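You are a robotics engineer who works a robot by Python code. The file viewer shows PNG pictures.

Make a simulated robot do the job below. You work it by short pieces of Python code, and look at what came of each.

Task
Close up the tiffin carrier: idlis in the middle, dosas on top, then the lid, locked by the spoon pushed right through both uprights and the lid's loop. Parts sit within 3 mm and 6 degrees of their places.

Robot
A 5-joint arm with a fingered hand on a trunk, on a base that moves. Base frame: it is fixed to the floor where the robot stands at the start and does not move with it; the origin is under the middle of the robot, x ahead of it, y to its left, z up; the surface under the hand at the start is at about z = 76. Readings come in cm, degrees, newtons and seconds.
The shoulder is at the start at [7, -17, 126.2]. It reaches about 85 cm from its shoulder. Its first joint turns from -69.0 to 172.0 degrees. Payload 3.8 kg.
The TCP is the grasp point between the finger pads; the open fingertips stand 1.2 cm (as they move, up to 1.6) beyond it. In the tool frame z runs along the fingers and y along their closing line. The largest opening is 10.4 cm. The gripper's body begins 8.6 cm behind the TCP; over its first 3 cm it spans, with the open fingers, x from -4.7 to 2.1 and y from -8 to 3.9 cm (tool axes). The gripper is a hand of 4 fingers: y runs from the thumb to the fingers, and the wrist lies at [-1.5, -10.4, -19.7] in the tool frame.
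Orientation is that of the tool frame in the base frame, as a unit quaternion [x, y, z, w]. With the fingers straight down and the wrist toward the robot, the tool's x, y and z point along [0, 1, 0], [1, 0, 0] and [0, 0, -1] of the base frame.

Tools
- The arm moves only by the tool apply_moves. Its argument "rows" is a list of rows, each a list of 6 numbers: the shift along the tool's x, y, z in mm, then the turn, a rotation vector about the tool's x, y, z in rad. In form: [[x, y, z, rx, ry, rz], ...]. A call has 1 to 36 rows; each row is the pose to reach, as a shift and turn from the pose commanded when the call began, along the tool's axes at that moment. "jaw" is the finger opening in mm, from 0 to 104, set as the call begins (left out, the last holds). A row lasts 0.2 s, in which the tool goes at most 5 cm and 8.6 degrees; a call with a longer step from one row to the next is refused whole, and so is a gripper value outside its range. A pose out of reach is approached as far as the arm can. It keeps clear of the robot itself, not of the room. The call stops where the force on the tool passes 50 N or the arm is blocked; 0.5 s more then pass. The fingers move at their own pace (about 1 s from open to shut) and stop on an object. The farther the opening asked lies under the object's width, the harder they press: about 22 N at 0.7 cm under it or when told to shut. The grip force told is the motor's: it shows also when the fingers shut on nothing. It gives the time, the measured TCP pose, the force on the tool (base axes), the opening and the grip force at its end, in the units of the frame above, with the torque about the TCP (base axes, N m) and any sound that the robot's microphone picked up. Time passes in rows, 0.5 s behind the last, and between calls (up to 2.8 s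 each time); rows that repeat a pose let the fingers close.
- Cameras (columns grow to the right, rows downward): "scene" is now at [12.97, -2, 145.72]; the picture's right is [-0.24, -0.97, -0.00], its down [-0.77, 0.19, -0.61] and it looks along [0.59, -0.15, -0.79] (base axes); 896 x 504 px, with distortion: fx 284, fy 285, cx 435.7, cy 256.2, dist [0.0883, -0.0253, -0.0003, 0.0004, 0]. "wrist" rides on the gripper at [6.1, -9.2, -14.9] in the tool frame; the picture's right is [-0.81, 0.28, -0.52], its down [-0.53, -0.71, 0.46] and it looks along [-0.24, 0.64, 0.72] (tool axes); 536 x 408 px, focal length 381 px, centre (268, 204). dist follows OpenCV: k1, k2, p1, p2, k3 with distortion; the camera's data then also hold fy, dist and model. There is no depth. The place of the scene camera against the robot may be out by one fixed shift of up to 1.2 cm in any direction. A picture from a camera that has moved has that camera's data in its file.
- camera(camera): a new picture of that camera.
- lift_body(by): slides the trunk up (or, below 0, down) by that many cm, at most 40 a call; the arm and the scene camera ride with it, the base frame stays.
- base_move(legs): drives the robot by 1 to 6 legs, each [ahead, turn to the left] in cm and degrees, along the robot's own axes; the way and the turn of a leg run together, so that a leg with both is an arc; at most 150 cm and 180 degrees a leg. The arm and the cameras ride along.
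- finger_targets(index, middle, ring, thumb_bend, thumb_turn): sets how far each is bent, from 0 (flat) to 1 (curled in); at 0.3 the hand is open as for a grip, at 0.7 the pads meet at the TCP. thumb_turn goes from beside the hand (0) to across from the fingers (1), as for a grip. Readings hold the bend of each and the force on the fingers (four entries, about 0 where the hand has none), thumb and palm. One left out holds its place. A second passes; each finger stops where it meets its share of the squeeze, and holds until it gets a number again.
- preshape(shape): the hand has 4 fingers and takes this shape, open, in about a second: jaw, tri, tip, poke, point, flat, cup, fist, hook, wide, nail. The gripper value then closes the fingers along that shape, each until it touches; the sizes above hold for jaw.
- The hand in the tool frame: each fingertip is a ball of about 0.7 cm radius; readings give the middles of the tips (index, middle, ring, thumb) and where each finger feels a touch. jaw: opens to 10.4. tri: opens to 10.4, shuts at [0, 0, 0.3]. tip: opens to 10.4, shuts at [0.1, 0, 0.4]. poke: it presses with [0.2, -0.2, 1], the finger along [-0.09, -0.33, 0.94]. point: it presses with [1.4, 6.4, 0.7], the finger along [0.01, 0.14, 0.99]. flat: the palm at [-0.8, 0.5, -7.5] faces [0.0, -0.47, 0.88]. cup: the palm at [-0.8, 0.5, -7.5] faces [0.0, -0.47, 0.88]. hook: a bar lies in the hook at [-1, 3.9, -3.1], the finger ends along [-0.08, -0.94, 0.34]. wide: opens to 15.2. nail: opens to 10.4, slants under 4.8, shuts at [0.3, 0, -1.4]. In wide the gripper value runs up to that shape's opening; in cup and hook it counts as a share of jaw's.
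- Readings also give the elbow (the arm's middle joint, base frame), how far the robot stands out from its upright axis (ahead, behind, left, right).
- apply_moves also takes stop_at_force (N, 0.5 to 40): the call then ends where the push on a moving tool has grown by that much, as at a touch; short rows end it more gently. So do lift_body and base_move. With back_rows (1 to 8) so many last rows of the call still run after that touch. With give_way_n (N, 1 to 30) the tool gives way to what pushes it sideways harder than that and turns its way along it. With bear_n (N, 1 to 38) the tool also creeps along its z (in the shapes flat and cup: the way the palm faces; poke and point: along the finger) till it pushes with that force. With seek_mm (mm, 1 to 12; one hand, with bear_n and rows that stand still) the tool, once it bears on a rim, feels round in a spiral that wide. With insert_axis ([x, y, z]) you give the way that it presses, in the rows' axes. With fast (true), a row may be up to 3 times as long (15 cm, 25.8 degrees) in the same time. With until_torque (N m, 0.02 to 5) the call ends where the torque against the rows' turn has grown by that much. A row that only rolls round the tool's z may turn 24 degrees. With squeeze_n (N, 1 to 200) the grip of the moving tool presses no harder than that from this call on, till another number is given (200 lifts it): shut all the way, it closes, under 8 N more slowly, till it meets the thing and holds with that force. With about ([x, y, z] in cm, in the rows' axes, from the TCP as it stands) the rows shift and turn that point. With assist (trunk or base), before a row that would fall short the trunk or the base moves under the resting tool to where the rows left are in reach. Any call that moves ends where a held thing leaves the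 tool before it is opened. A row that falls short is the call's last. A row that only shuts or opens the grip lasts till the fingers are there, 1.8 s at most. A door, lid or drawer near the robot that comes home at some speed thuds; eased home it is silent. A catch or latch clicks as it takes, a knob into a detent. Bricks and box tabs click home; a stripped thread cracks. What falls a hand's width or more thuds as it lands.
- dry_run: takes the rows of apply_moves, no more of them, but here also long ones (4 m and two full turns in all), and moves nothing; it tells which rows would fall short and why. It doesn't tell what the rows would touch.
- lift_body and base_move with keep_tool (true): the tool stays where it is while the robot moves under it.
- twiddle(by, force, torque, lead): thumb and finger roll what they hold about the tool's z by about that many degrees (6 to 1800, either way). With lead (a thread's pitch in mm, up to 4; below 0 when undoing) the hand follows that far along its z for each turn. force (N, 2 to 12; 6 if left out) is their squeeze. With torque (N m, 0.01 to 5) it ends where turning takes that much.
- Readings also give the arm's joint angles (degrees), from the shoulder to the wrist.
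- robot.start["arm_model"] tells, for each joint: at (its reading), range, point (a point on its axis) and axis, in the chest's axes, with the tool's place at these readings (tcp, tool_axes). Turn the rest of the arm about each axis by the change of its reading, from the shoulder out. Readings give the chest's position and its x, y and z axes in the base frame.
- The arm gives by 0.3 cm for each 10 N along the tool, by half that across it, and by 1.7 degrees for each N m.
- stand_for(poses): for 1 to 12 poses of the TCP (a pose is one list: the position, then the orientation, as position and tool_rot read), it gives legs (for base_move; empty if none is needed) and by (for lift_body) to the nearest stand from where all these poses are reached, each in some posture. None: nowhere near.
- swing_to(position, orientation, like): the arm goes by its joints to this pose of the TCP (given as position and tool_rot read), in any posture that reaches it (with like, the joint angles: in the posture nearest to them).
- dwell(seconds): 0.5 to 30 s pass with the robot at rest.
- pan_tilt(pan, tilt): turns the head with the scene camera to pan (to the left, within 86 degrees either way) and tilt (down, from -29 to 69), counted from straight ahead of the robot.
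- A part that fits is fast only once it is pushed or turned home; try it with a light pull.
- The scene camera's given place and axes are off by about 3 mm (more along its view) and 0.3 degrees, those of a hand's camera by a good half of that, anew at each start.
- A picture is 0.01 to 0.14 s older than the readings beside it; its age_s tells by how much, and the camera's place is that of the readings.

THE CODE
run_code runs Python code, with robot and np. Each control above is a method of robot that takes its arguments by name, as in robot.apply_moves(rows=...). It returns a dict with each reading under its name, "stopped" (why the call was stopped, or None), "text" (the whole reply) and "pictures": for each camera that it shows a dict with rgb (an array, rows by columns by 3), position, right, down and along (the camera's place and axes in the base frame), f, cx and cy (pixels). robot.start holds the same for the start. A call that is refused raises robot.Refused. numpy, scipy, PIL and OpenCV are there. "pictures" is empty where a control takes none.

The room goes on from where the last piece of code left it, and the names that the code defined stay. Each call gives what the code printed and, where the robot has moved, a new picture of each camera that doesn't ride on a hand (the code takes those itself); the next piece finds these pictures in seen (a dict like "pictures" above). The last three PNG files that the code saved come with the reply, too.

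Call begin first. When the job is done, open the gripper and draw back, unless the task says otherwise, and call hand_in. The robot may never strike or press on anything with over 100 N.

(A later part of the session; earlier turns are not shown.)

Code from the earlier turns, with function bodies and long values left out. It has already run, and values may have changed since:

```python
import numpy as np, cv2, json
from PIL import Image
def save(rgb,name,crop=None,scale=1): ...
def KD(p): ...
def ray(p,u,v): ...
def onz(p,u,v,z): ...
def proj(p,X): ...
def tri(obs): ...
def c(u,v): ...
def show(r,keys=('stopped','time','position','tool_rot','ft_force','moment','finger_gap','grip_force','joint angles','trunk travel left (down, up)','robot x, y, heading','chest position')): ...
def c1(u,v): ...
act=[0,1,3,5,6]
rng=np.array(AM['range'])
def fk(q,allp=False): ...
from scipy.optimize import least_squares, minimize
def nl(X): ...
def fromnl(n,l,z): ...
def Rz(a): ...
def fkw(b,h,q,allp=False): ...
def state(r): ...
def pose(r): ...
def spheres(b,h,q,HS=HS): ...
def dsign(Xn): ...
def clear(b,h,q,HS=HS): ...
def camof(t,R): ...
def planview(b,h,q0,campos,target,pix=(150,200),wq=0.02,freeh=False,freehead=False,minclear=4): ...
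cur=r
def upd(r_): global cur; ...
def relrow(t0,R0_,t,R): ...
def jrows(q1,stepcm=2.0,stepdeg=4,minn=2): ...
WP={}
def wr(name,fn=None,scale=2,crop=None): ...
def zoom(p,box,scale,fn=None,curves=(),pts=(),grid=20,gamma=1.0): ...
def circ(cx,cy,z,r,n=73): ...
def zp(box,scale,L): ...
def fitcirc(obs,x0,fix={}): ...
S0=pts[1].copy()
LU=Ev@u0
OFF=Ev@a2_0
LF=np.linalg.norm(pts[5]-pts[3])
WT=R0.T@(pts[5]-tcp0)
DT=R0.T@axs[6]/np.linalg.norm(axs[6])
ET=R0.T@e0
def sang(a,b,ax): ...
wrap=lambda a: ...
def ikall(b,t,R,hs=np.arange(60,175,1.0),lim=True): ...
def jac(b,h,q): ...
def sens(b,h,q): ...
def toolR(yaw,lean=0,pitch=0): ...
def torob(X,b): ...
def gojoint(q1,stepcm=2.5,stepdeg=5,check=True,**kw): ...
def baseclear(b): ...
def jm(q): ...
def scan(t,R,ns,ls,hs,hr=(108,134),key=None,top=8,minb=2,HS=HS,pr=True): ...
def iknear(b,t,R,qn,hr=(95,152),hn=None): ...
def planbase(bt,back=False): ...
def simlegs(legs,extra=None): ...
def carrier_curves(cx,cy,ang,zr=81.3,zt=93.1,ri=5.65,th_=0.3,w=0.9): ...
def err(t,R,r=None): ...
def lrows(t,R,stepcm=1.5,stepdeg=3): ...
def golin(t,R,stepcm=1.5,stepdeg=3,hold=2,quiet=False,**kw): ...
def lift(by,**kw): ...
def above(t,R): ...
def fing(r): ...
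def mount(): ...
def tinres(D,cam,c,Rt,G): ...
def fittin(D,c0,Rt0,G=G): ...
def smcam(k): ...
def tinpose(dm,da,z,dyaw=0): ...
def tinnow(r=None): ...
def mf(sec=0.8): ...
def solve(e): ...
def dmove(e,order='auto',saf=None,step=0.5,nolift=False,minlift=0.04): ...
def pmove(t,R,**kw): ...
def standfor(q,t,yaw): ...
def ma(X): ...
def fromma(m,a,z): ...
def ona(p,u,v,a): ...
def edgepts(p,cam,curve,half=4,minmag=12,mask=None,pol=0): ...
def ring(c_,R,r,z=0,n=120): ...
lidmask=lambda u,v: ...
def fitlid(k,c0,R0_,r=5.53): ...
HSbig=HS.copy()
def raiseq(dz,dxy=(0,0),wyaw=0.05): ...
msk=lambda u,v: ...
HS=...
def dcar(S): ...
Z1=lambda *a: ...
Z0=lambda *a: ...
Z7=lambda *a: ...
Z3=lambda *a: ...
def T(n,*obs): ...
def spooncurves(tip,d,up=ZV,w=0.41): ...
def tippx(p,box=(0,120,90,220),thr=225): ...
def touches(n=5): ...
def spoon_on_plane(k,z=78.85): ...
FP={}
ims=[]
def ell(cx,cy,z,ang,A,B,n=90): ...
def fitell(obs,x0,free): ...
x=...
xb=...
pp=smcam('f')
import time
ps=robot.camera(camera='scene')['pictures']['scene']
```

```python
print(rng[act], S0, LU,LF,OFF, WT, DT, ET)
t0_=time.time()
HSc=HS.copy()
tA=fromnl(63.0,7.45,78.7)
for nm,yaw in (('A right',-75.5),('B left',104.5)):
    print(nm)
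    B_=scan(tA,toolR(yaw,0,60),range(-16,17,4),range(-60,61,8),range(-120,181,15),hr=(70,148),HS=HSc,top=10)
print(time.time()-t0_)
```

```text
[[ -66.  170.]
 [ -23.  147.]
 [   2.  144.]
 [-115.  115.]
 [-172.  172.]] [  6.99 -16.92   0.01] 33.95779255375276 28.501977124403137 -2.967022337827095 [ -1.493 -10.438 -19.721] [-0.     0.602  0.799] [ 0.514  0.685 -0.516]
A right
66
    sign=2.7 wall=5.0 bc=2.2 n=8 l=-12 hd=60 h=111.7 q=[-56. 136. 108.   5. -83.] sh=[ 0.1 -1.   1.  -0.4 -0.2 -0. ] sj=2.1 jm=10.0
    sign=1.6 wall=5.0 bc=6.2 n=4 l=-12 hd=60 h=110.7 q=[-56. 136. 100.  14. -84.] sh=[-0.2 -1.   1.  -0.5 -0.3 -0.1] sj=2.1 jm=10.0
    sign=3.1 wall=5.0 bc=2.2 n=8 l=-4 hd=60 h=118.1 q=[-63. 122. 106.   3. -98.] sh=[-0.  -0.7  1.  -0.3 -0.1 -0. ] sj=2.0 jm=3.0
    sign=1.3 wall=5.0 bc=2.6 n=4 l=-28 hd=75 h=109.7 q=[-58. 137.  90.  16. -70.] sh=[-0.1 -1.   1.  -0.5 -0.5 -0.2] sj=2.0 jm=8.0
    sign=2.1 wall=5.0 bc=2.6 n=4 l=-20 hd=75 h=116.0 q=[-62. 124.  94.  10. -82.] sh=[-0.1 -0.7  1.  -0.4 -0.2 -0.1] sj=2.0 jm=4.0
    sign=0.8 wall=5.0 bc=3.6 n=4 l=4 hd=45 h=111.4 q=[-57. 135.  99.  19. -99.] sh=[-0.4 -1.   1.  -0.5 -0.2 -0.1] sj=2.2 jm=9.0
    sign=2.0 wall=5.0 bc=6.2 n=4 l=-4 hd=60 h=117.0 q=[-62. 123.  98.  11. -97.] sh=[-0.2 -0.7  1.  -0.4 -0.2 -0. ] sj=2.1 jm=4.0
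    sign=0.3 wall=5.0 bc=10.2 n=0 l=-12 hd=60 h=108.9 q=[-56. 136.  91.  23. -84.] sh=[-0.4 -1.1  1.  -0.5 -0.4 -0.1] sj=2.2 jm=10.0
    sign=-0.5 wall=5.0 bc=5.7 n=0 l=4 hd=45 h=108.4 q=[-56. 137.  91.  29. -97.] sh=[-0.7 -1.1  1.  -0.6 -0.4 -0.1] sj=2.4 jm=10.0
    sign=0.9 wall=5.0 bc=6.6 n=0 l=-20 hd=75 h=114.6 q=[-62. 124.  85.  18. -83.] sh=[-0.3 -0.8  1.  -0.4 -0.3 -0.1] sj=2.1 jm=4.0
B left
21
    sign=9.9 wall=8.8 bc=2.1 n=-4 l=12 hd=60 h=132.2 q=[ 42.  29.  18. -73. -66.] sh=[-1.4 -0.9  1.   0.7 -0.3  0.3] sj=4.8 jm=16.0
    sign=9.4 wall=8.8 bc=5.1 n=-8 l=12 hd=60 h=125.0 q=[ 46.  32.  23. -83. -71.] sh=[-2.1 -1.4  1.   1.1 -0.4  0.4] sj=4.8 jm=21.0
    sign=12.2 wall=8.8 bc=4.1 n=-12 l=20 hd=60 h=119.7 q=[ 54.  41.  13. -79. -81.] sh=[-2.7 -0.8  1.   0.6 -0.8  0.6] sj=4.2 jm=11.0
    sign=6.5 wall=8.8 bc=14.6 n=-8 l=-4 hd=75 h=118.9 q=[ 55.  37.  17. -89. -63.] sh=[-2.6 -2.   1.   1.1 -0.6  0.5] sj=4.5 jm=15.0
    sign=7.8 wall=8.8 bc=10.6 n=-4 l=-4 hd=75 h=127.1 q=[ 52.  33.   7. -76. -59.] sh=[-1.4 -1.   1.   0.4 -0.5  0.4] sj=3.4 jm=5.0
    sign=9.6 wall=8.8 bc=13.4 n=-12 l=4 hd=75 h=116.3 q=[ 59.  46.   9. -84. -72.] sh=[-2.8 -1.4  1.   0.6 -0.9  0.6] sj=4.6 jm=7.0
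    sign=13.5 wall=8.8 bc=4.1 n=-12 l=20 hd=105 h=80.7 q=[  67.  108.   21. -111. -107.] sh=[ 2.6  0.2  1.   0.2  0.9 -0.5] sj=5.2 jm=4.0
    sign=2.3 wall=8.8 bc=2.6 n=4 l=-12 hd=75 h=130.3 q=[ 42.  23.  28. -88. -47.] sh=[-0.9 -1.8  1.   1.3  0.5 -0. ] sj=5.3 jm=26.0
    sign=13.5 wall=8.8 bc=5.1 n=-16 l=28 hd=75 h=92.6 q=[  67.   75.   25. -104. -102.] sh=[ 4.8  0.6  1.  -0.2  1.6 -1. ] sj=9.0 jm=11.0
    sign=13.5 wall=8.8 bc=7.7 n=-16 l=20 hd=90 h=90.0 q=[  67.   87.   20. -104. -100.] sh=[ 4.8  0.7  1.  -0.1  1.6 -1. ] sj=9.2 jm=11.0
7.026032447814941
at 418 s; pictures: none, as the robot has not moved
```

```python
for a_ in(-18,-8,8,18):
  for pitch in (60,68):
    print('a',a_,'pitch',pitch)
    B_=scan(fromma(0.12,a_,91.4),toolR(201.8,0,pitch),range(-16,21,4),range(-60,61,6),range(-120,181,10),hr=(70,148),HS=HSc,top=6)
```

```text
a -18 pitch 60
143
    sign=5.3 wall=3.3 bc=2.4 n=0 l=-6 hd=100 h=141.6 q=[-61.  46.  25.  33. -62.] sh=[-1.4  0.4  1.   0.1 -0.5 -0.1] sj=2.7 jm=5.0
    sign=5.3 wall=3.3 bc=2.4 n=0 l=-12 hd=100 h=144.0 q=[-64.  49.  40.  19. -58.] sh=[-1.1 -0.   1.   0.4 -0.5  0.1] sj=2.4 jm=2.0
    sign=5.3 wall=3.3 bc=3.8 n=0 l=0 hd=90 h=139.0 q=[-64.  53.  29.  34. -64.] sh=[-1.4  0.5  1.   0.  -0.5 -0.1] sj=2.4 jm=2.0
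    sign=5.3 wall=3.3 bc=3.1 n=-4 l=-12 hd=110 h=137.2 q=[-63.  44.  16.  40. -53.] sh=[-1.9  0.6  1.  -0.1 -0.5 -0.2] sj=3.2 jm=3.0
    sign=4.9 wall=3.3 bc=3.1 n=-4 l=-6 hd=110 h=128.8 q=[118. 137.   7. -62. 125.] sh=[-2.7  1.2  1.  -0.3 -0.8 -0.3] sj=4.1 jm=5.0
    sign=5.1 wall=3.3 bc=2.4 n=0 l=0 hd=100 h=134.9 q=[-60.  44.   5.  52. -64.] sh=[-2.2  1.5  1.  -0.7 -0.4 -0.4] sj=3.8 jm=3.0
a -18 pitch 68
308
    sign=2.6 wall=3.4 bc=3.7 n=4 l=0 hd=70 h=143.8 q=[-54.  60.  56.   8. -79.] sh=[-1.  -0.1  1.   0.2 -0.5  0. ] sj=2.2 jm=12.0
    sign=2.6 wall=3.4 bc=5.6 n=0 l=-6 hd=80 h=143.9 q=[-54.  58.  50.   9. -73.] sh=[-1.1 -0.1  1.   0.3 -0.5  0. ] sj=2.2 jm=12.0
    sign=2.6 wall=3.4 bc=5.6 n=0 l=0 hd=80 h=142.4 q=[-53.  55.  36.  22. -75.] sh=[-1.2  0.2  1.   0.1 -0.5 -0.1] sj=2.3 jm=13.0
    sign=2.6 wall=3.4 bc=7.8 n=-4 l=-6 hd=90 h=140.9 q=[-54.  53.  28.  25. -68.] sh=[-1.4  0.3  1.   0.1 -0.4 -0.1] sj=2.5 jm=12.0
    sign=2.6 wall=3.4 bc=6.4 n=-4 l=-12 hd=100 h=143.1 q=[-50.  47.  20.  27. -66.] sh=[-1.4  0.3  1.   0.  -0.4 -0.1] sj=3.0 jm=16.0
    sign=2.6 wall=3.4 bc=3.8 n=0 l=-6 hd=90 h=146.0 q=[-47.  47.  26.  23. -76.] sh=[-1.3  0.3  1.   0.1 -0.5 -0.1] sj=2.9 jm=19.0
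a -8 pitch 60
132
    sign=3.5 wall=5.2 bc=2.4 n=0 l=6 hd=100 h=142.5 q=[-58.  42.  19.  36. -66.] sh=[-1.4  0.6  1.  -0.1 -0.4 -0.2] sj=3.1 jm=8.0
    sign=3.5 wall=5.2 bc=2.4 n=0 l=0 hd=100 h=145.6 q=[-61.  45.  36.  21. -63.] sh=[-1.2  0.1  1.   0.3 -0.5  0. ] sj=2.8 jm=5.0
    sign=3.5 wall=5.2 bc=3.8 n=0 l=6 hd=90 h=143.2 q=[-63.  52.  40.  22. -65.] sh=[-1.1  0.1  1.   0.2 -0.5 -0. ] sj=2.2 jm=3.0
    sign=3.5 wall=5.2 bc=3.1 n=-4 l=0 hd=110 h=138.3 q=[-60.  41.  11.  43. -57.] sh=[-1.8  0.8  1.  -0.3 -0.4 -0.3] sj=3.7 jm=6.0
    sign=3.5 wall=5.2 bc=3.1 n=-4 l=-6 hd=110 h=142.3 q=[-63.  44.  29.  27. -53.] sh=[-1.4  0.1  1.   0.3 -0.5  0. ] sj=3.1 jm=3.0
    sign=3.5 wall=5.2 bc=6.4 n=-4 l=0 hd=100 h=140.9 q=[-65.  50.  33.  27. -57.] sh=[-1.3  0.2  1.   0.2 -0.5 -0. ] sj=2.3 jm=1.0
a -8 pitch 68
273
    sign=1.4 wall=5.3 bc=4.0 n=0 l=6 hd=80 h=145.8 q=[-51.  53.  44.  13. -78.] sh=[-1.2 -0.   1.   0.2 -0.6 -0. ] sj=2.4 jm=15.0
    sign=1.4 wall=5.3 bc=7.8 n=-4 l=0 hd=90 h=144.7 q=[-52.  52.  38.  15. -70.] sh=[-1.3 -0.1  1.   0.3 -0.5  0. ] sj=2.5 jm=14.0
    sign=1.4 wall=5.3 bc=6.5 n=-4 l=6 hd=90 h=142.2 q=[-50.  50.  22.  29. -72.] sh=[-1.4  0.4  1.  -0.  -0.4 -0.2] sj=2.7 jm=16.0
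    sign=1.4 wall=5.3 bc=6.4 n=-4 l=-6 hd=100 h=147.1 q=[-48.  45.  28.  17. -68.] sh=[-1.3 -0.1  1.   0.3 -0.5  0. ] sj=3.5 jm=18.0
    sign=1.4 wall=5.3 bc=5.6 n=0 l=0 hd=80 h=145.8 q=[-54.  57.  58.   0. -74.] sh=[-1.  -0.4  1.   0.5 -0.6  0.1] sj=2.7 jm=12.0
    sign=1.4 wall=5.3 bc=3.8 n=0 l=6 hd=90 h=146.9 q=[-43.  44.  18.  29. -80.] sh=[-1.2  0.5  1.  -0.1 -0.3 -0.2] sj=3.5 jm=16.0
a 8 pitch 60
139
    sign=0.7 wall=8.3 bc=8.6 n=-16 l=18 hd=40 h=88.0 q=[ 103.   39.   24. -103.  158.] sh=[ 1.9 -0.   1.  -0.4  0.8 -0. ] sj=4.3 jm=12.0
    sign=0.7 wall=8.3 bc=2.5 n=-12 l=24 hd=30 h=85.3 q=[ 108.   33.   19. -103.  155.] sh=[ 1.8 -0.2  1.  -0.3  0.8  0. ] sj=4.3 jm=12.0
    sign=0.7 wall=8.3 bc=6.2 n=-16 l=24 hd=50 h=90.5 q=[ 104.   57.   25. -103.  150.] sh=[ 2.  -0.4  1.  -0.1  0.9  0.1] sj=4.5 jm=12.0
    sign=0.7 wall=8.3 bc=15.1 n=-16 l=6 hd=110 h=98.2 q=[ 103.  117.   39. -103.  148.] sh=[ 2.  -0.6  1.   0.5  0.8  0.3] sj=4.3 jm=12.0
    sign=0.7 wall=8.3 bc=8.6 n=-16 l=18 hd=90 h=97.3 q=[ 104.  103.   35. -103.  142.] sh=[ 2.  -0.8  1.   0.3  0.8  0.3] sj=4.5 jm=12.0
    sign=0.7 wall=8.3 bc=6.2 n=-16 l=24 hd=60 h=91.5 q=[ 103.   70.   30. -105.  147.] sh=[ 1.8 -0.5  1.  -0.   0.8  0.1] sj=4.2 jm=10.0
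a 8 pitch 68
223
    sign=-1.5 wall=8.4 bc=5.1 n=-8 l=12 hd=100 h=145.2 q=[-48.  46.  23.  22. -67.] sh=[-1.4  0.2  1.   0.1 -0.4 -0.1] sj=3.2 jm=18.0
    sign=-1.5 wall=8.4 bc=11.1 n=-12 l=6 hd=110 h=140.4 q=[-54.  47.  18.  27. -55.] sh=[-1.6  0.2  1.   0.  -0.4 -0.1] sj=3.4 jm=12.0
    sign=-1.5 wall=8.4 bc=8.6 n=-16 l=18 hd=40 h=81.4 q=[ 108.   39.   27. -102.  158.] sh=[ 1.4 -0.   1.  -0.4  0.7 -0.1] sj=3.6 jm=13.0
    sign=-1.5 wall=8.4 bc=2.5 n=-12 l=24 hd=30 h=78.8 q=[ 114.   32.   18. -101.  155.] sh=[ 1.6 -0.2  1.  -0.2  0.7  0. ] sj=3.8 jm=14.0
    sign=-1.5 wall=8.4 bc=6.2 n=-16 l=24 hd=50 h=84.1 q=[ 108.   56.   30. -103.  150.] sh=[ 1.5 -0.3  1.  -0.2  0.7  0.1] sj=3.6 jm=12.0
    sign=-1.5 wall=8.4 bc=9.2 n=-8 l=6 hd=100 h=145.9 q=[-53.  50.  40.   8. -62.] sh=[-1.3 -0.4  1.   0.6 -0.6  0.2] sj=3.2 jm=13.0
a 18 pitch 60
125
    sign=1.0 wall=10.2 bc=4.0 n=-16 l=36 hd=40 h=88.9 q=[ 105.   47.   22. -102.  150.] sh=[ 2.  -0.4  1.  -0.2  0.9  0.1] sj=4.6 jm=13.0
    sign=1.0 wall=10.2 bc=4.7 n=-16 l=30 hd=30 h=87.5 q=[107.  29.  14. -98. 158.] sh=[ 2.3 -0.1  1.  -0.2  1.   0.1] sj=5.2 jm=12.0
    sign=1.0 wall=10.2 bc=16.0 n=-16 l=-30 hd=90 h=98.4 q=[  80.   51.   39. -101. -160.] sh=[ 1.4  1.6  1.  -0.9  0.3 -0.4] sj=3.6 jm=12.0
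    sign=1.0 wall=10.2 bc=9.3 n=-12 l=-36 hd=90 h=101.5 q=[  75.   44.   42. -101. -153.] sh=[ 1.1  2.1  1.  -1.2  0.  -0.6] sj=3.5 jm=14.0
    sign=1.0 wall=10.2 bc=2.7 n=-8 l=-42 hd=100 h=99.8 q=[  75.   51.   44. -104. -149.] sh=[ 0.9  1.9  1.  -1.   0.1 -0.5] sj=3.4 jm=11.0
    sign=1.0 wall=10.2 bc=9.9 n=-16 l=0 hd=130 h=96.7 q=[ 100.  127.   42. -105.  159.] sh=[ 1.8 -0.3  1.   0.5  0.8  0.3] sj=4.0 jm=10.0
a 18 pitch 68
198
    sign=-0.3 wall=10.3 bc=2.5 n=-12 l=24 hd=100 h=141.3 q=[-51.  48.  18.  29. -64.] sh=[-1.5  0.4  1.  -0.  -0.3 -0.1] sj=2.9 jm=15.0
    sign=-0.3 wall=10.3 bc=8.3 n=-12 l=12 hd=110 h=144.2 q=[-54.  46.  29.  16. -56.] sh=[-1.4 -0.2  1.   0.4 -0.5  0.1] sj=3.8 jm=12.0
    sign=-0.3 wall=10.3 bc=5.0 n=-12 l=18 hd=100 h=143.3 q=[-55.  51.  35.  15. -60.] sh=[-1.3 -0.2  1.   0.4 -0.5  0.1] sj=2.8 jm=11.0
    sign=-0.3 wall=10.4 bc=4.0 n=-16 l=36 hd=40 h=82.3 q=[ 111.   46.   24. -101.  150.] sh=[ 1.5 -0.3  1.  -0.2  0.7  0.1] sj=3.8 jm=14.0
    sign=-0.3 wall=10.3 bc=4.7 n=-16 l=30 hd=30 h=80.5 q=[113.  29.  15. -96. 158.] sh=[ 1.8 -0.1  1.  -0.2  0.8  0.1] sj=4.3 jm=13.0
    sign=-0.3 wall=10.4 bc=16.0 n=-16 l=-30 hd=90 h=94.1 q=[  77.   51.   50. -102. -159.] sh=[ 0.8  1.4  1.  -0.8  0.2 -0.5] sj=2.9 jm=13.0
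at 418 s; pictures: none, as the robot has not moved
```

```python
HP=np.array([[0.6,1.87,0.32,.7],[-1.05,1.87,.32,.7],[0.6,2.4,-2,.9],[-1.05,2.4,-2,.9],[0.6,2.5,-4.5,1.],[-1.05,2.5,-4.5,1.],[-2.9,1,-3,1.],[-3.2,2.5,-5,1.1],[0.8,2.8,-7.5,1.3],[-3.3,2.8,-7.5,1.3],
 [0,0.3,-.2,.8],[0,-1.8,-1.8,1.1],[0,-3,-4,1.4],[0,-4.2,-7,1.9],[-1.3,1,-9.5,3],[-1,-4.5,-11,3.5],[-1.5,-7,-15,3.8],[-1.5,-10.4,-19.7,4.3],[6.2,-9.2,-14.9,2.3]])
def grip_t(P,R,g=np.array([0,1.07,-0.07])): return P-R@g
PS=fromnl(63.2,7.5,78.7)
for pitch in (60,64,68):
    R=toolR(-75.5,0,pitch); t=grip_t(PS,R); out=[]
    for bn in range(0,11,2):
      for bl in range(-24,9,2):
        for be in range(45,86,3):
            b=np.r_[fromnl(bn,bl,0)[:2],be]; bc=baseclear(b)
            if bc<2.5: continue
            for h,q in ikall(b,t,R,np.arange(95,135,1.)):
                cl=clear(b,h,q,HP); out.append((min(cl['sign'],4)+min(jm(q),10)/4,bn,bl,be,round(h,1),q.round(0),round(cl['sign'],1),round(dcar(spheres(b,h,q,HP)),1),round(bc,1),sens(b,h,q)[0].round(1)))
    out.sort(key=lambda x:-x[0]); print(pitch,len(out))
    for x in out[:8]: print('  ',x[1:])
```

```text
60 393
   (10, -2, 51, np.float64(113.8), array([-57., 135., 112.,   4., -93.]), np.float64(3.4), np.float64(2.9), np.float64(2.6), array([-0. , -1. ,  1. , -0.4, -0.1, -0. ]))
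   (10, 0, 48, np.float64(113.1), array([-56., 136., 113.,   6., -95.]), np.float64(3.2), np.float64(2.9), np.float64(3.4), array([-0. , -1.1,  1. , -0.4, -0.1, -0. ]))
   (8, -8, 57, np.float64(113.1), array([-56., 135., 108.,   6., -87.]), np.float64(3.1), np.float64(2.9), np.float64(2.9), array([ 0. , -1. ,  1. , -0.4, -0.2, -0. ]))
   (10, -4, 51, np.float64(111.7), array([-54., 138., 113.,   5., -89.]), np.float64(3.3), np.float64(2.9), np.float64(2.6), array([ 0. , -1.2,  1. , -0.4, -0.2, -0. ]))
   (8, -6, 54, np.float64(112.2), array([-55., 137., 109.,   7., -88.]), np.float64(2.9), np.float64(2.9), np.float64(3.7), array([-0. , -1.1,  1. , -0.4, -0.2, -0. ]))
   (10, 2, 45, np.float64(112.3), array([-55., 138., 112.,   7., -96.]), np.float64(2.9), np.float64(2.9), np.float64(2.9), array([-0.1, -1.2,  1. , -0.4, -0.2, -0. ]))
   (10, 0, 51, np.float64(115.7), array([-59., 131., 111.,   3., -97.]), np.float64(3.5), np.float64(2.9), np.float64(2.6), array([-0. , -0.9,  1. , -0.4, -0.1, -0. ]))
   (8, -2, 51, np.float64(113.4), array([-57., 135., 108.,   8., -93.]), np.float64(2.9), np.float64(2.9), np.float64(4.6), array([-0.1, -1. ,  1. , -0.4, -0.2, -0. ]))
64 539
   (10, -2, 51, np.float64(112.4), array([-54., 130., 113.,   5., -97.]), np.float64(3.0), np.float64(1.8), np.float64(2.6), array([-0.1, -1.1,  1. , -0.4, -0.1, -0. ]))
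   (10, 0, 51, np.float64(114.3), array([ -56.,  126.,  112.,    5., -101.]), np.float64(3.1), np.float64(1.8), np.float64(2.6), array([-0.1, -1. ,  1. , -0.3, -0.1, -0. ]))
   (10, -4, 51, np.float64(110.1), array([-51., 134., 114.,   6., -92.]), np.float64(2.9), np.float64(1.8), np.float64(2.6), array([-0. , -1.3,  1. , -0.4, -0.2, -0. ]))
   (8, -6, 57, np.float64(113.4), array([-55., 127., 109.,   6., -94.]), np.float64(2.9), np.float64(1.8), np.float64(2.9), array([-0.1, -1. ,  1. , -0.4, -0.1, -0. ]))
   (10, 2, 48, np.float64(113.6), array([ -56.,  128.,  112.,    7., -102.]), np.float64(2.8), np.float64(1.8), np.float64(2.9), array([-0.1, -1. ,  1. , -0.3, -0.1, -0. ]))
   (8, -8, 57, np.float64(111.4), array([-53., 131., 110.,   7., -90.]), np.float64(2.8), np.float64(1.8), np.float64(2.9), array([-0. , -1.1,  1. , -0.4, -0.2, -0. ]))
   (10, 0, 48, np.float64(111.6), array([-53., 132., 113.,   7., -98.]), np.float64(2.7), np.float64(1.8), np.float64(3.4), array([-0.1, -1.2,  1. , -0.4, -0.1, -0. ]))
   (8, -4, 54, np.float64(112.6), array([-54., 129., 109.,   8., -95.]), np.float64(2.7), np.float64(1.8), np.float64(3.7), array([-0.1, -1. ,  1. , -0.4, -0.1, -0. ]))
68 596
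   (10, 0, 51, np.float64(113.1), array([ -54.,  122.,  112.,    7., -104.]), np.float64(2.7), np.float64(0.8), np.float64(2.6), array([-0.1, -1. ,  1. , -0.3, -0.1, -0. ]))
   (10, -2, 51, np.float64(111.1), array([ -51.,  126.,  114.,    7., -100.]), np.float64(2.7), np.float64(0.8), np.float64(2.6), array([-0.1, -1.1,  1. , -0.3, -0.1, -0. ]))
   (10, 2, 51, np.float64(114.9), array([ -56.,  118.,  110.,    8., -108.]), np.float64(2.6), np.float64(0.8), np.float64(2.6), array([-0.2, -0.9,  1. , -0.3, -0.1, -0. ]))
   (8, -4, 57, np.float64(113.9), array([ -55.,  119.,  108.,    7., -101.]), np.float64(2.6), np.float64(0.8), np.float64(2.9), array([-0.1, -0.9,  1. , -0.3, -0.1, -0. ]))
   (8, -6, 57, np.float64(112.1), array([-53., 123., 110.,   7., -97.]), np.float64(2.6), np.float64(0.8), np.float64(2.9), array([-0.1, -1. ,  1. , -0.3, -0.1, -0. ]))
   (10, -4, 51, np.float64(108.7), array([-48., 129., 115.,   7., -95.]), np.float64(2.6), np.float64(0.8), np.float64(2.6), array([-0.1, -1.3,  1. , -0.3, -0.1, -0. ]))
   (6, -10, 66, np.float64(115.4), array([-56., 115., 103.,   8., -98.]), np.float64(2.5), np.float64(0.8), np.float64(2.7), array([-0.1, -0.8,  1. , -0.3, -0.1, -0. ]))
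   (6, -12, 66, np.float64(113.7), array([-54., 118., 104.,   8., -94.]), np.float64(2.5), np.float64(0.8), np.float64(2.7), array([-0.1, -0.9,  1. , -0.3, -0.1, -0. ]))
at 418 s; pictures: none, as the robot has not moved
```

```python
b,h,q=state(cur)
print([ (d,round(clear(b,h+d,q,HSbig)['sign'],1)) for d in range(0,27,3)])
lift(24)
r=upd(robot.finger_targets(index=0.3,middle=0.3,ring=1.0,thumb_bend=0.3,thumb_turn=1.0)); fing(r)
r=upd(robot.finger_targets(index=0.61,middle=0.61,ring=1.0)); fing(r)
r=upd(robot.dwell(seconds=0.5)); fing(r)
wr('fc0','w0.png')
r=upd(robot.finger_targets(thumb_bend=0.74)); fing(r)
r=upd(robot.dwell(seconds=0.5)); fing(r)
wr('fc1','w1.png')
```

```text
[(0, np.float64(5.4)), (3, np.float64(4.1)), (6, np.float64(3.8)), (9, np.float64(4.9)), (12, np.float64(6.8)), (15, np.float64(9.2)), (18, np.float64(11.0)), (21, np.float64(11.2)), (24, np.float64(11.8))]
stopped: None | time: 421.3 | position: [62.89, 19.79, 106.68] | tool_rot: [-0.113, 0.994, -0.002, -0.001] | ft_force: [0.0, 0.0, 0.9] | moment: [0.0, 0.03, -0.01] | finger_gap: 10.31 | grip_force: 0.1 | joint angles: [-54.0, 103.1, 0.0, 86.3, 0.0, 25.4, 73.0] | trunk travel left (down, up): [-91.5, 2.5] | robot x, y, heading: [3.49, 2.46, 66.2] | chest position: [3.52, 2.68, 146.34]
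{'finger_gap': 10.31, 'grip_force': 0.0, 'bend': [0.3, 0.3, 0.63, 0.34, 0.97], 'finger forces': [0.0, 0.0, 0.0, 0.0, 0.0, 0.0], 'fingertips': [[0.65, 5.91, 0.39], [-1.13, 5.91, 0.36], [-2.89, 1.63, 0.01], [0.01, -5.98, 0.17]]}
{'finger_gap': 7.07, 'grip_force': 0.0, 'bend': [0.54, 0.59, 0.84, 0.34, 0.97], 'finger forces': [0.1, 0.0, 0.1, 0.0, 0.0, 0.0], 'fingertips': [[0.72, 2.41, 0.67], [-1.13, 2.21, 0.37], [-2.46, -2.17, -2.64], [0.01, -5.98, 0.17]]}
{'finger_gap': 6.56, 'grip_force': 0.1, 'bend': [0.58, 0.61, 0.88, 0.34, 0.97], 'finger forces': [0.1, 0.1, 0.0, 0.0, 0.0, 0.1], 'fingertips': [[0.59, 2.04, 0.51], [-1.09, 1.96, 0.41], [-2.25, -2.48, -3.71], [0.01, -5.98, 0.17]]}
{'finger_gap': 0.49, 'grip_force': 0.1, 'bend': [0.61, 0.61, 0.94, 0.74, 1.0], 'finger forces': [0.0, 0.0, 0.0, 0.1, 0.0, 0.1], 'fingertips': [[0.56, 1.91, 0.41], [-1.09, 1.96, 0.41], [-2.44, -1.86, -5.21], [0.12, 0.07, -0.06]]}
{'finger_gap': 0.49, 'grip_force': 0.1, 'bend': [0.61, 0.61, 0.97, 0.74, 1.0], 'finger forces': [0.0, 0.1, 0.0, 0.0, 0.0, 0.0], 'fingertips': [[0.56, 1.91, 0.41], [-1.09, 1.96, 0.41], [-2.42, -1.63, -5.69], [0.12, 0.07, -0.06]]}
at 426 s; pictures: scene, w0.png, w1.png
```

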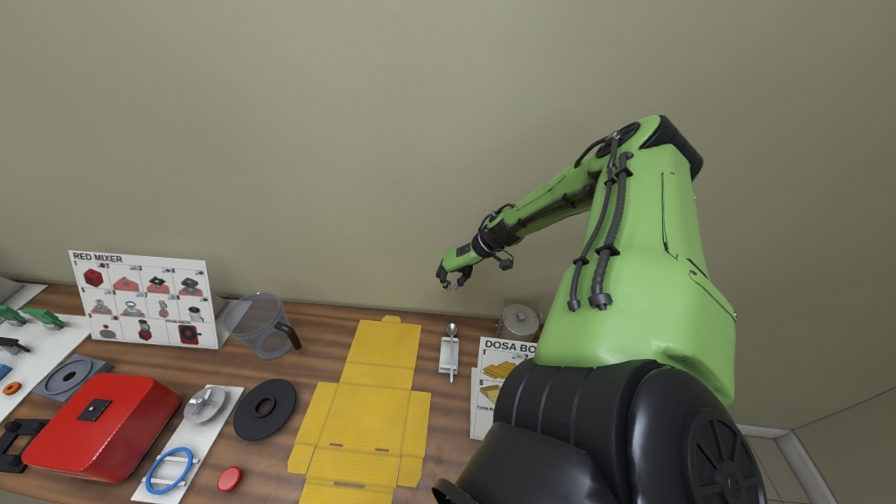

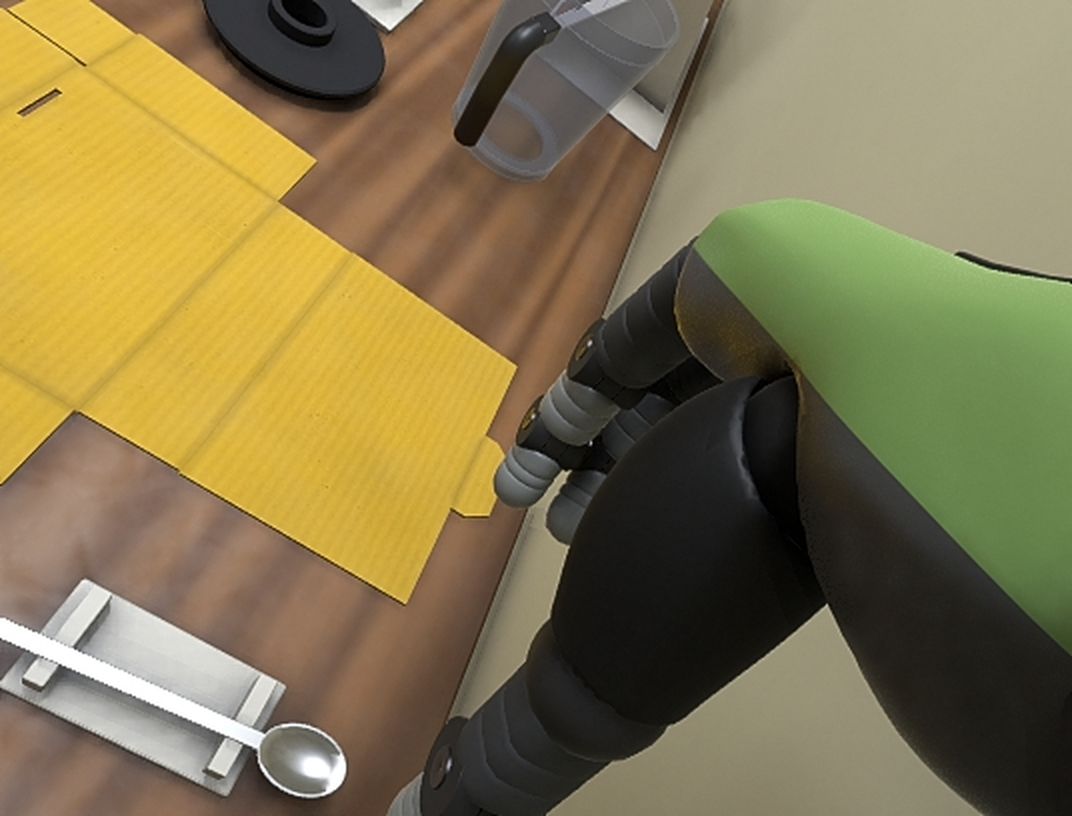

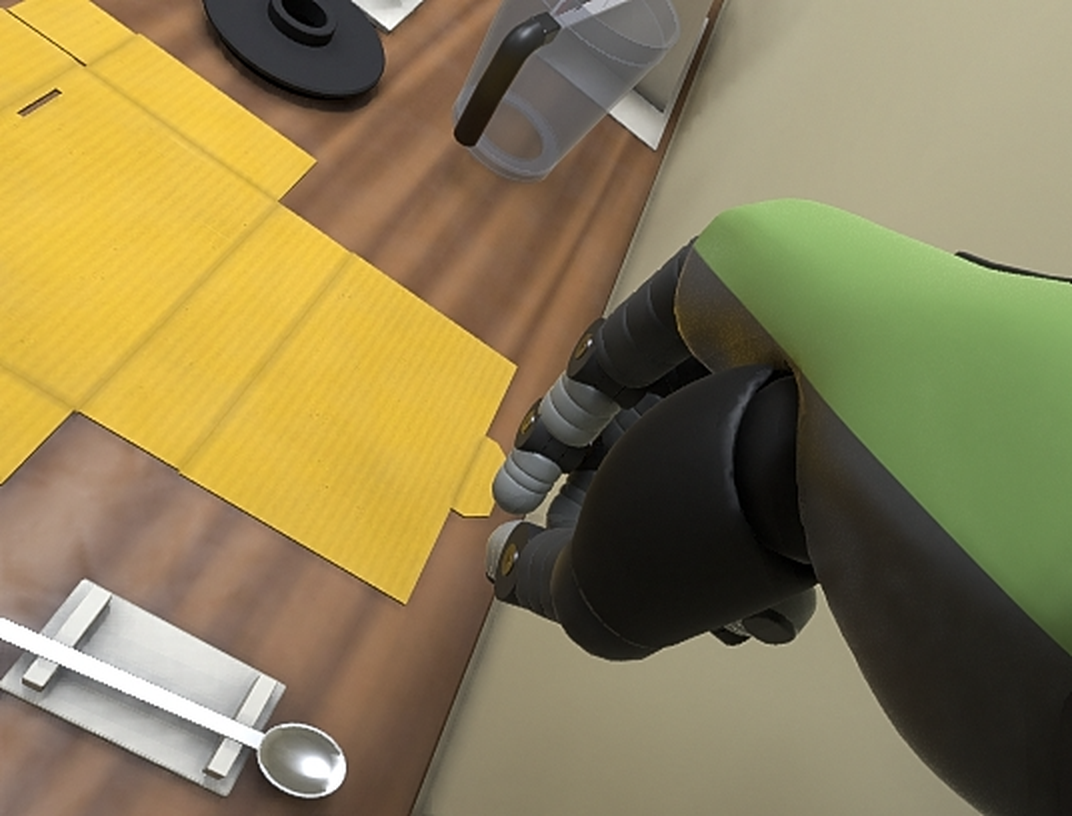

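```python
r=upd(robot.preshape(shape='tri')); fing(r)
r=upd(robot.apply_moves(rows=[[0]*6]*5,jaw=25,squeeze_n=10)); fing(r)
r=upd(robot.dwell(seconds=1)); fing(r)
r=upd(robot.finger_targets(thumb_bend=0.4,ring=1.0)); fing(r)
r=upd(robot.dwell(seconds=2)); fing(r)
r=upd(robot.finger_targets(thumb_bend=0.74)); fing(r)
r=upd(robot.dwell(seconds=1)); fing(r)
wr('fc2','w1.png')
```

```text
{'finger_gap': 9.8, 'grip_force': 0.0, 'bend': [0.31, 0.31, 0.95, 0.33, 0.97], 'finger forces': [0.1, 0.1, 0.0, 0.1, 0.1, 0.0], 'fingertips': [[0.84, 5.71, 0.26], [-0.94, 5.86, 0.5], [-2.56, -0.72, -5.57], [0.08, -5.89, 0.17]]}
{'finger_gap': 2.7, 'grip_force': 0.1, 'bend': [0.6, 0.61, 0.95, 0.59, 1.0], 'finger forces': [0.1, 0.0, 0.1, 0.1, 0.0, 0.1], 'fingertips': [[0.83, 1.94, 0.45], [-0.86, 1.82, 0.4], [-2.5, -0.64, -5.54], [0.01, -2.13, 0.2]]}
{'finger_gap': 2.7, 'grip_force': 0.0, 'bend': [0.6, 0.61, 0.95, 0.59, 1.0], 'finger forces': [0.0, 0.1, 0.1, 0.0, 0.0, 0.0], 'fingertips': [[0.83, 1.94, 0.45], [-0.86, 1.82, 0.4], [-2.5, -0.64, -5.54], [0.01, -2.13, 0.2]]}
{'finger_gap': 5.13, 'grip_force': 0.0, 'bend': [0.6, 0.61, 1.0, 0.42, 1.0], 'finger forces': [0.1, 0.1, 0.0, 0.0, 0.0, 0.0], 'fingertips': [[0.83, 1.94, 0.45], [-0.86, 1.82, 0.4], [-2.5, -0.87, -6.13], [-0.42, -4.62, 0.24]]}
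{'finger_gap': 5.18, 'grip_force': 0.1, 'bend': [0.6, 0.61, 1.0, 0.41, 1.0], 'finger forces': [0.1, 0.0, 0.0, 0.0, 0.1, 0.0], 'fingertips': [[0.83, 1.94, 0.45], [-0.86, 1.82, 0.4], [-2.46, -0.99, -6.32], [-0.42, -4.62, 0.24]]}
{'finger_gap': 1.79, 'grip_force': 0.0, 'bend': [0.6, 0.61, 1.0, 0.65, 1.0], 'finger forces': [0.0, 0.0, 0.1, 0.0, 0.0, 0.0], 'fingertips': [[0.83, 1.94, 0.45], [-0.86, 1.82, 0.4], [-2.46, -0.99, -6.32], [0.0, -1.22, 0.18]]}
{'finger_gap': 0.59, 'grip_force': 0.0, 'bend': [0.6, 0.61, 1.0, 0.74, 1.0], 'finger forces': [0.0, 0.1, 0.1, 0.0, 0.0, 0.0], 'fingertips': [[0.83, 1.94, 0.45], [-0.86, 1.82, 0.4], [-2.46, -0.99, -6.32], [0.14, -0.06, 0.11]]}
at 436 s; pictures: scene, w1.png
```

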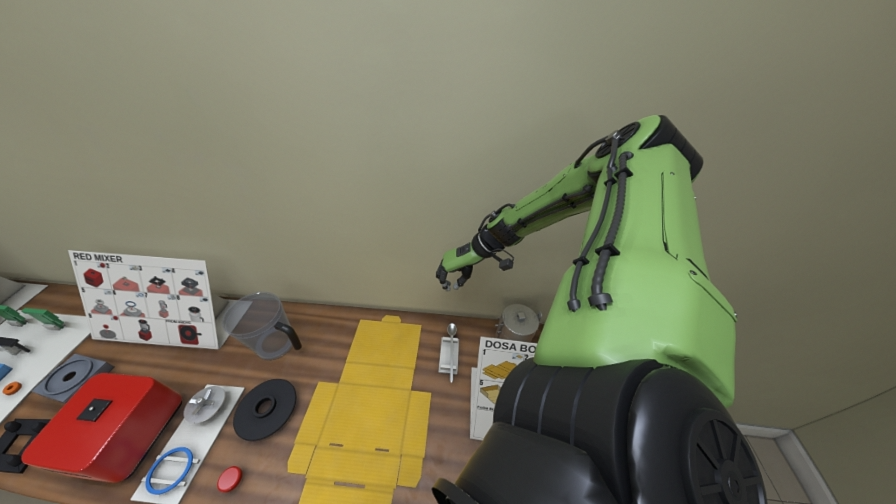

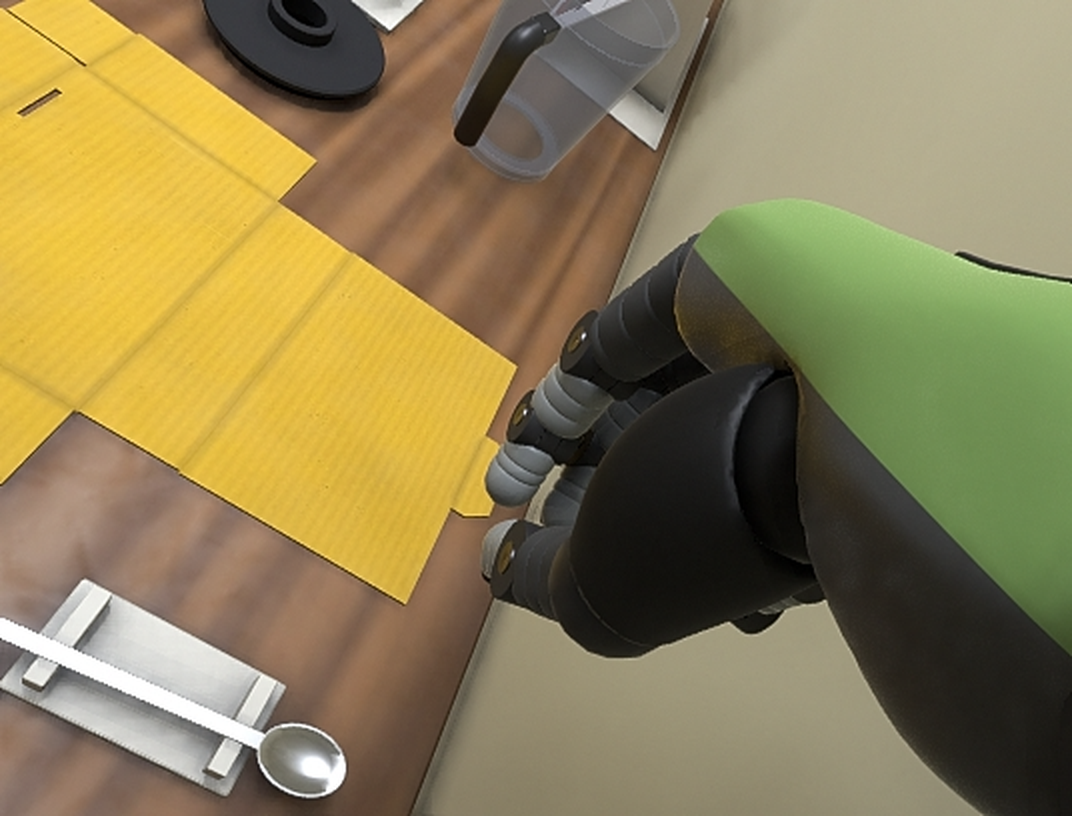

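```python
r=upd(robot.finger_targets(thumb_bend=0.55)); 
r=upd(robot.finger_targets(index=0.61)); fing(r)
r=upd(robot.dwell(seconds=1)); fing(r)
r=upd(robot.finger_targets(middle=0.61)); fing(r)
r=upd(robot.dwell(seconds=1)); fing(r)
```

```text
{'finger_gap': 3.08, 'grip_force': 0.0, 'bend': [0.61, 0.61, 1.0, 0.57, 1.0], 'finger forces': [0.1, 0.0, 0.1, 0.0, 0.0, 0.1], 'fingertips': [[0.69, 1.75, 0.51], [-0.86, 1.82, 0.4], [-2.46, -0.99, -6.32], [-0.13, -2.67, 0.27]]}
{'finger_gap': 3.08, 'grip_force': 0.0, 'bend': [0.61, 0.61, 1.0, 0.57, 1.0], 'finger forces': [0.0, 0.0, 0.0, 0.1, 0.1, 0.0], 'fingertips': [[0.69, 1.75, 0.51], [-0.86, 1.82, 0.4], [-2.46, -0.99, -6.32], [-0.13, -2.67, 0.27]]}
{'finger_gap': 3.08, 'grip_force': 0.1, 'bend': [0.61, 0.61, 1.0, 0.57, 1.0], 'finger forces': [0.0, 0.0, 0.0, 0.1, 0.0, 0.1], 'fingertips': [[0.69, 1.75, 0.51], [-1.12, 1.91, 0.4], [-2.46, -0.99, -6.32], [-0.13, -2.67, 0.27]]}
{'finger_gap': 3.08, 'grip_force': 0.0, 'bend': [0.61, 0.61, 1.0, 0.57, 1.0], 'finger forces': [0.0, 0.0, 0.0, 0.0, 0.1, 0.1], 'fingertips': [[0.69, 1.75, 0.51], [-1.12, 1.91, 0.4], [-2.46, -0.99, -6.32], [-0.13, -2.67, 0.27]]}
at 441 s; pictures: scene
```

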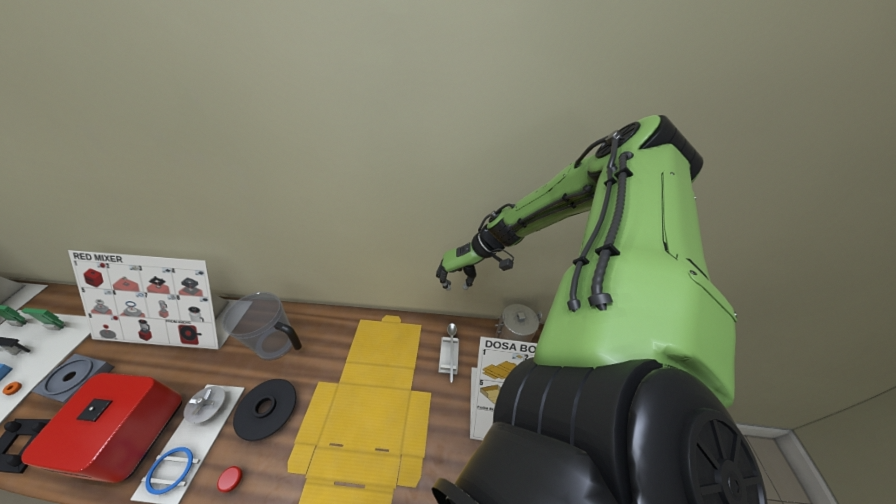

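```python
r=upd(robot.preshape(shape='tri'))
A=[]
for i in range(5):
    upd(robot.apply_moves(rows=[[0]*6]*2,jaw=40))
    r=upd(robot.apply_moves(rows=[[0]*6]*3,jaw=25)); A.append(r['fingertips'])
A=np.array(A); print(A.mean(0).round(2)); print(A.std(0).round(2))
for tb in (0.70,0.72,0.74,0.72,0.70):
    upd(robot.finger_targets(thumb_bend=tb)); r=upd(robot.dwell(seconds=.5)); print(tb,r['fingertips'][3],r['bend'],r['finger forces'])
r=upd(robot.finger_targets(thumb_bend=0.55,ring=1.0)); fing(r)
```

```text
[[ 0.82  1.91  0.41]
 [-0.86  1.93  0.39]
 [-2.53 -0.71 -5.54]
 [-0.02 -2.    0.31]]
[[0.06 0.06 0.03]
 [0.01 0.05 0.06]
 [0.   0.02 0.03]
 [0.04 0.02 0.04]]
0.7 [0.06, -0.83, 0.33] [0.61, 0.6, 0.95, 0.71, 1.0] [0.0, 0.0, 0.1, 0.1, 0.1, 0.1]
0.72 [0.27, -0.41, 0.24] [0.61, 0.6, 0.95, 0.74, 1.0] [0.0, 0.0, 0.1, 0.0, 0.1, 0.1]
0.74 [0.23, -0.03, 0.01] [0.61, 0.6, 0.95, 0.74, 1.0] [0.0, 0.1, 0.0, 0.0, 0.0, 0.0]
0.72 [0.26, -0.4, 0.22] [0.61, 0.6, 0.95, 0.73, 1.0] [0.0, 0.0, 0.0, 0.0, 0.1, 0.0]
0.7 [0.09, -0.78, 0.32] [0.61, 0.6, 0.95, 0.71, 1.0] [0.0, 0.0, 0.0, 0.1, 0.0, 0.1]
{'finger_gap': 3.1, 'grip_force': 0.1, 'bend': [0.61, 0.6, 1.0, 0.58, 1.0], 'finger forces': [0.0, 0.1, 0.0, 0.0, 0.0, 0.1], 'fingertips': [[0.75, 1.86, 0.42], [-0.88, 1.92, 0.38], [-2.43, -0.94, -6.25], [-0.16, -2.57, 0.33]]}
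at 463 s; pictures: scene
```

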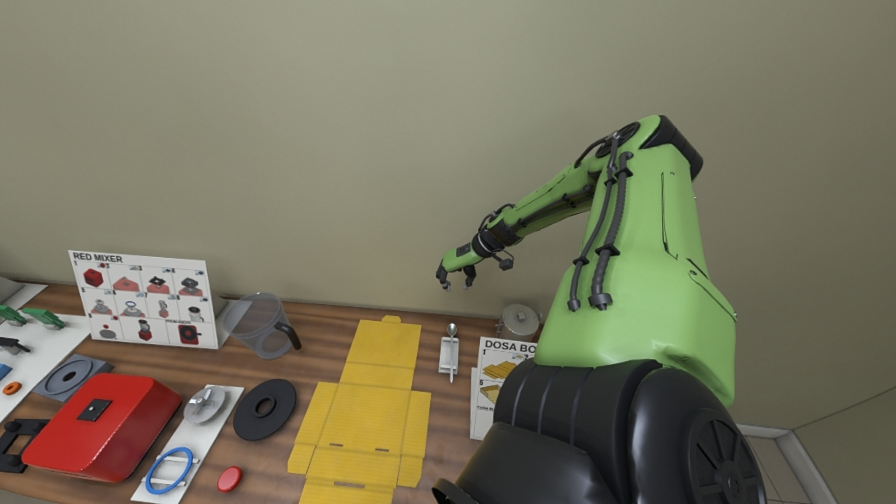

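```python
GP=np.array([0,1.17,0.0])
HP=np.array([[0.82,1.92,0.4,.7],[-.86,1.92,.4,.7],[0.9,2.4,-2,.9],[-.9,2.4,-2,.9],[0.9,2.5,-4.5,1.],[-1.0,2.5,-4.5,1.],[-2.5,-.9,-6.2,.8],[-2.6,0,-3.8,1.],[-2.9,2,-4,1.1],[0.8,2.8,-7.5,1.3],[-3.3,2.8,-7.5,1.3],
 [0,0.3,-.2,.8],[0,-2.6,.3,.8],[0,-1.8,-1.8,1.1],[0,-3,-4,1.4],[0,-4.2,-7,1.9],[-1.3,1,-9.5,3],[-1,-4.5,-11,3.5],[-1.5,-7,-15,3.8],[-1.5,-10.4,-19.7,4.3],[6.2,-9.2,-14.9,2.3]])
PS=fromnl(62.9,7.5,78.7)
RP=toolR(-76.5,0,62); tP=PS-RP@GP
BP=np.r_[fromnl(8.8,-2,0)[:2],52]
print(baseclear(BP))
S=ikall(BP,tP,RP,np.arange(95,135,1.)); print(S)
hP,qP=S[0]
print(clear(BP,hP,qP,HP),dcar(spheres(BP,hP,qP,HP)))
for d in range(0,35,3): print(d,{k:round(v,1) for k,v in clear(BP,hP+d,qP,HP).items()},round(dcar(spheres(BP,hP+d,qP,HP)),1))
b,h,q=state(cur)
for f in np.linspace(0,1,11):
    x=q+(qP-q)*f; print(round(f,1),nl(fkw(b,h,x)[0]).round(1),{k:round(v,1) for k,v in clear(b,h,x,HSbig).items()},round(dcar(spheres(b,h,x,HSbig)),1))
```

```text
3.4831918483587714
[(np.float64(113.93083900253113), array([-56.254, 130.723, 111.155,   4.738, -94.981]))]
{'sign': np.float64(2.6975096715159372), 'wall': np.float64(5.205123155701441), 'table': np.float64(1.1549894182225586)} 2.6147076722491
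0 {'sign': np.float64(2.7), 'wall': np.float64(5.2), 'table': np.float64(1.2)} 2.6
3 {'sign': np.float64(3.3), 'wall': np.float64(5.2), 'table': np.float64(4.2)} 3.6
6 {'sign': np.float64(4.0), 'wall': np.float64(5.2), 'table': np.float64(7.2)} 3.8
9 {'sign': np.float64(4.5), 'wall': np.float64(5.2), 'table': np.float64(10.2)} 4.0
12 {'sign': np.float64(4.8), 'wall': np.float64(5.2), 'table': np.float64(13.2)} 4.9
15 {'sign': np.float64(5.2), 'wall': np.float64(5.2), 'table': np.float64(16.2)} 6.3
18 {'sign': np.float64(5.5), 'wall': np.float64(5.2), 'table': np.float64(19.2)} 8.2
21 {'sign': np.float64(5.1), 'wall': np.float64(5.2), 'table': np.float64(22.2)} 10.3
24 {'sign': np.float64(5.4), 'wall': np.float64(5.2), 'table': np.float64(25.2)} 12.7
27 {'sign': np.float64(6.9), 'wall': np.float64(5.2), 'table': np.float64(28.2)} 15.3
30 {'sign': np.float64(9.0), 'wall': np.float64(5.2), 'table': np.float64(31.2)} 18.0
33 {'sign': np.float64(11.3), 'wall': np.float64(5.2), 'table': np.float64(34.2)} 20.8
0.0 [ 65.5   7.9 106.8] {'sign': np.float64(11.9), 'wall': np.float64(5.0), 'table': np.float64(29.5)} 15.2
0.1 [ 65.8   9.3 107. ] {'sign': np.float64(14.1), 'wall': np.float64(5.7), 'table': np.float64(29.4)} 16.4
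0.2 [ 66.   10.9 107.4] {'sign': np.float64(16.2), 'wall': np.float64(6.5), 'table': np.float64(29.3)} 18.7
0.3 [ 66.   12.8 108. ] {'sign': np.float64(15.6), 'wall': np.float64(5.5), 'table': np.float64(29.2)} 21.7
0.4 [ 65.6  14.9 108.7] {'sign': np.float64(15.1), 'wall': np.float64(5.3), 'table': np.float64(29.1)} 25.3
0.5 [ 64.8  17.  109.5] {'sign': np.float64(14.8), 'wall': np.float64(6.1), 'table': np.float64(29.0)} 27.3
0.6 [ 63.4  19.1 110.2] {'sign': np.float64(14.7), 'wall': np.float64(7.9), 'table': np.float64(29.1)} 27.6
0.7 [ 61.6  21.1 110.9] {'sign': np.float64(15.0), 'wall': np.float64(7.7), 'table': np.float64(29.2)} 27.9
0.8 [ 59.4  22.8 111.5] {'sign': np.float64(15.6), 'wall': np.float64(8.3), 'table': np.float64(29.4)} 28.5
0.9 [ 56.8  24.1 111.9] {'sign': np.float64(16.5), 'wall': np.float64(9.7), 'table': np.float64(29.6)} 29.5
1.0 [ 53.9  24.9 112.2] {'sign': np.float64(16.6), 'wall': np.float64(12.1), 'table': np.float64(29.9)} 30.8
at 463 s; pictures: none, as the robot has not moved
```

```python
HS=HP
gojoint(qP)
print(state(cur))
def zig(bt,h1,h2):
    b,h,q=state(cur); A_=np.array([[np.cos(np.radians(x)) for x in(h1,h2)],[np.sin(np.radians(x)) for x in(h1,h2)]])
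    D=np.linalg.solve(A_,bt[:2]-b[:2]); return [[0,float(h1-b[2])],[float(D[0]),0],[0,float(h2-h1)],[float(D[1]),0],[0,float(bt[2]-h2)]]
for h1,h2 in((66.2,40),(80,45),(90,52),(90,40),(75,35)):
    L=zig(BP,h1,h2); print(h1,h2,np.round(L,1).tolist(),simlegs(L))
wr('pu0','w.png')
```

```text
stopped: None | time: 467.9 | position: [60.59, 28.72, 109.44] | tool_rot: [0.702, -0.59, -0.035, -0.398] | ft_force: [0.1, -0.2, -0.1] | moment: [0.01, -0.01, -0.03] | finger_gap: 3.18 | grip_force: 0.0 | joint angles: [-55.0, 117.1, 0.0, 98.6, 0.0, 15.3, -10.8] | trunk travel left (down, up): [-91.5, 2.5] | robot x, y, heading: [3.49, 2.46, 66.2] | chest position: [3.62, 2.71, 146.29]
stopped: None | time: 472.4 | position: [48.38, 34.21, 111.98] | tool_rot: [0.831, 0.204, -0.124, -0.502] | ft_force: [-0.5, -0.6, 0.2] | moment: [0.0, 0.0, -0.04] | finger_gap: 3.18 | grip_force: 0.1 | joint angles: [-56.2, 130.3, 0.0, 111.3, 0.0, 4.6, -95.2] | trunk travel left (down, up): [-91.5, 2.5] | robot x, y, heading: [3.49, 2.46, 66.2] | chest position: [3.49, 2.62, 146.22]
(array([ 3.49,  2.62, 66.2 ]), 146.22, array([-56.2, 130.3, 111.3,   4.6, -95.2]))
66.2 40 [[0.0, 0.0], [-13.2, 0.0], [0.0, -26.2], [14.2, 0.0], [0.0, 12.0]] (array([ 9.018, -0.331, 52.   ]), {'sign': 6.8, 'wall': 5.3, 'table': 33.4, 'base': 3.5})
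80 45 [[0.0, 13.8], [-10.5, 0.0], [0.0, -35.0], [10.4, 0.0], [0.0, 7.0]] (array([ 9.018, -0.331, 52.   ]), {'sign': 6.8, 'wall': 5.3, 'table': 33.4, 'base': 1.7})
90 52 [[0.0, 23.8], [-10.0, 0.0], [0.0, -38.0], [9.0, 0.0], [0.0, 0.0]] (array([ 9.018, -0.331, 52.   ]), {'sign': 7.0, 'wall': 5.3, 'table': 33.4, 'base': -0.1})
90 40 [[0.0, 23.8], [-7.6, 0.0], [0.0, -50.0], [7.2, 0.0], [0.0, 12.0]] (array([ 9.018, -0.331, 52.   ]), {'sign': 7.2, 'wall': 5.3, 'table': 33.4, 'base': -0.1})
75 35 [[0.0, 8.8], [-8.7, 0.0], [0.0, -40.0], [9.5, 0.0], [0.0, 17.0]] (array([ 9.018, -0.331, 52.   ]), {'sign': 6.8, 'wall': 5.3, 'table': 33.4, 'base': 2.7})
at 472 s; pictures: scene, w.png
```

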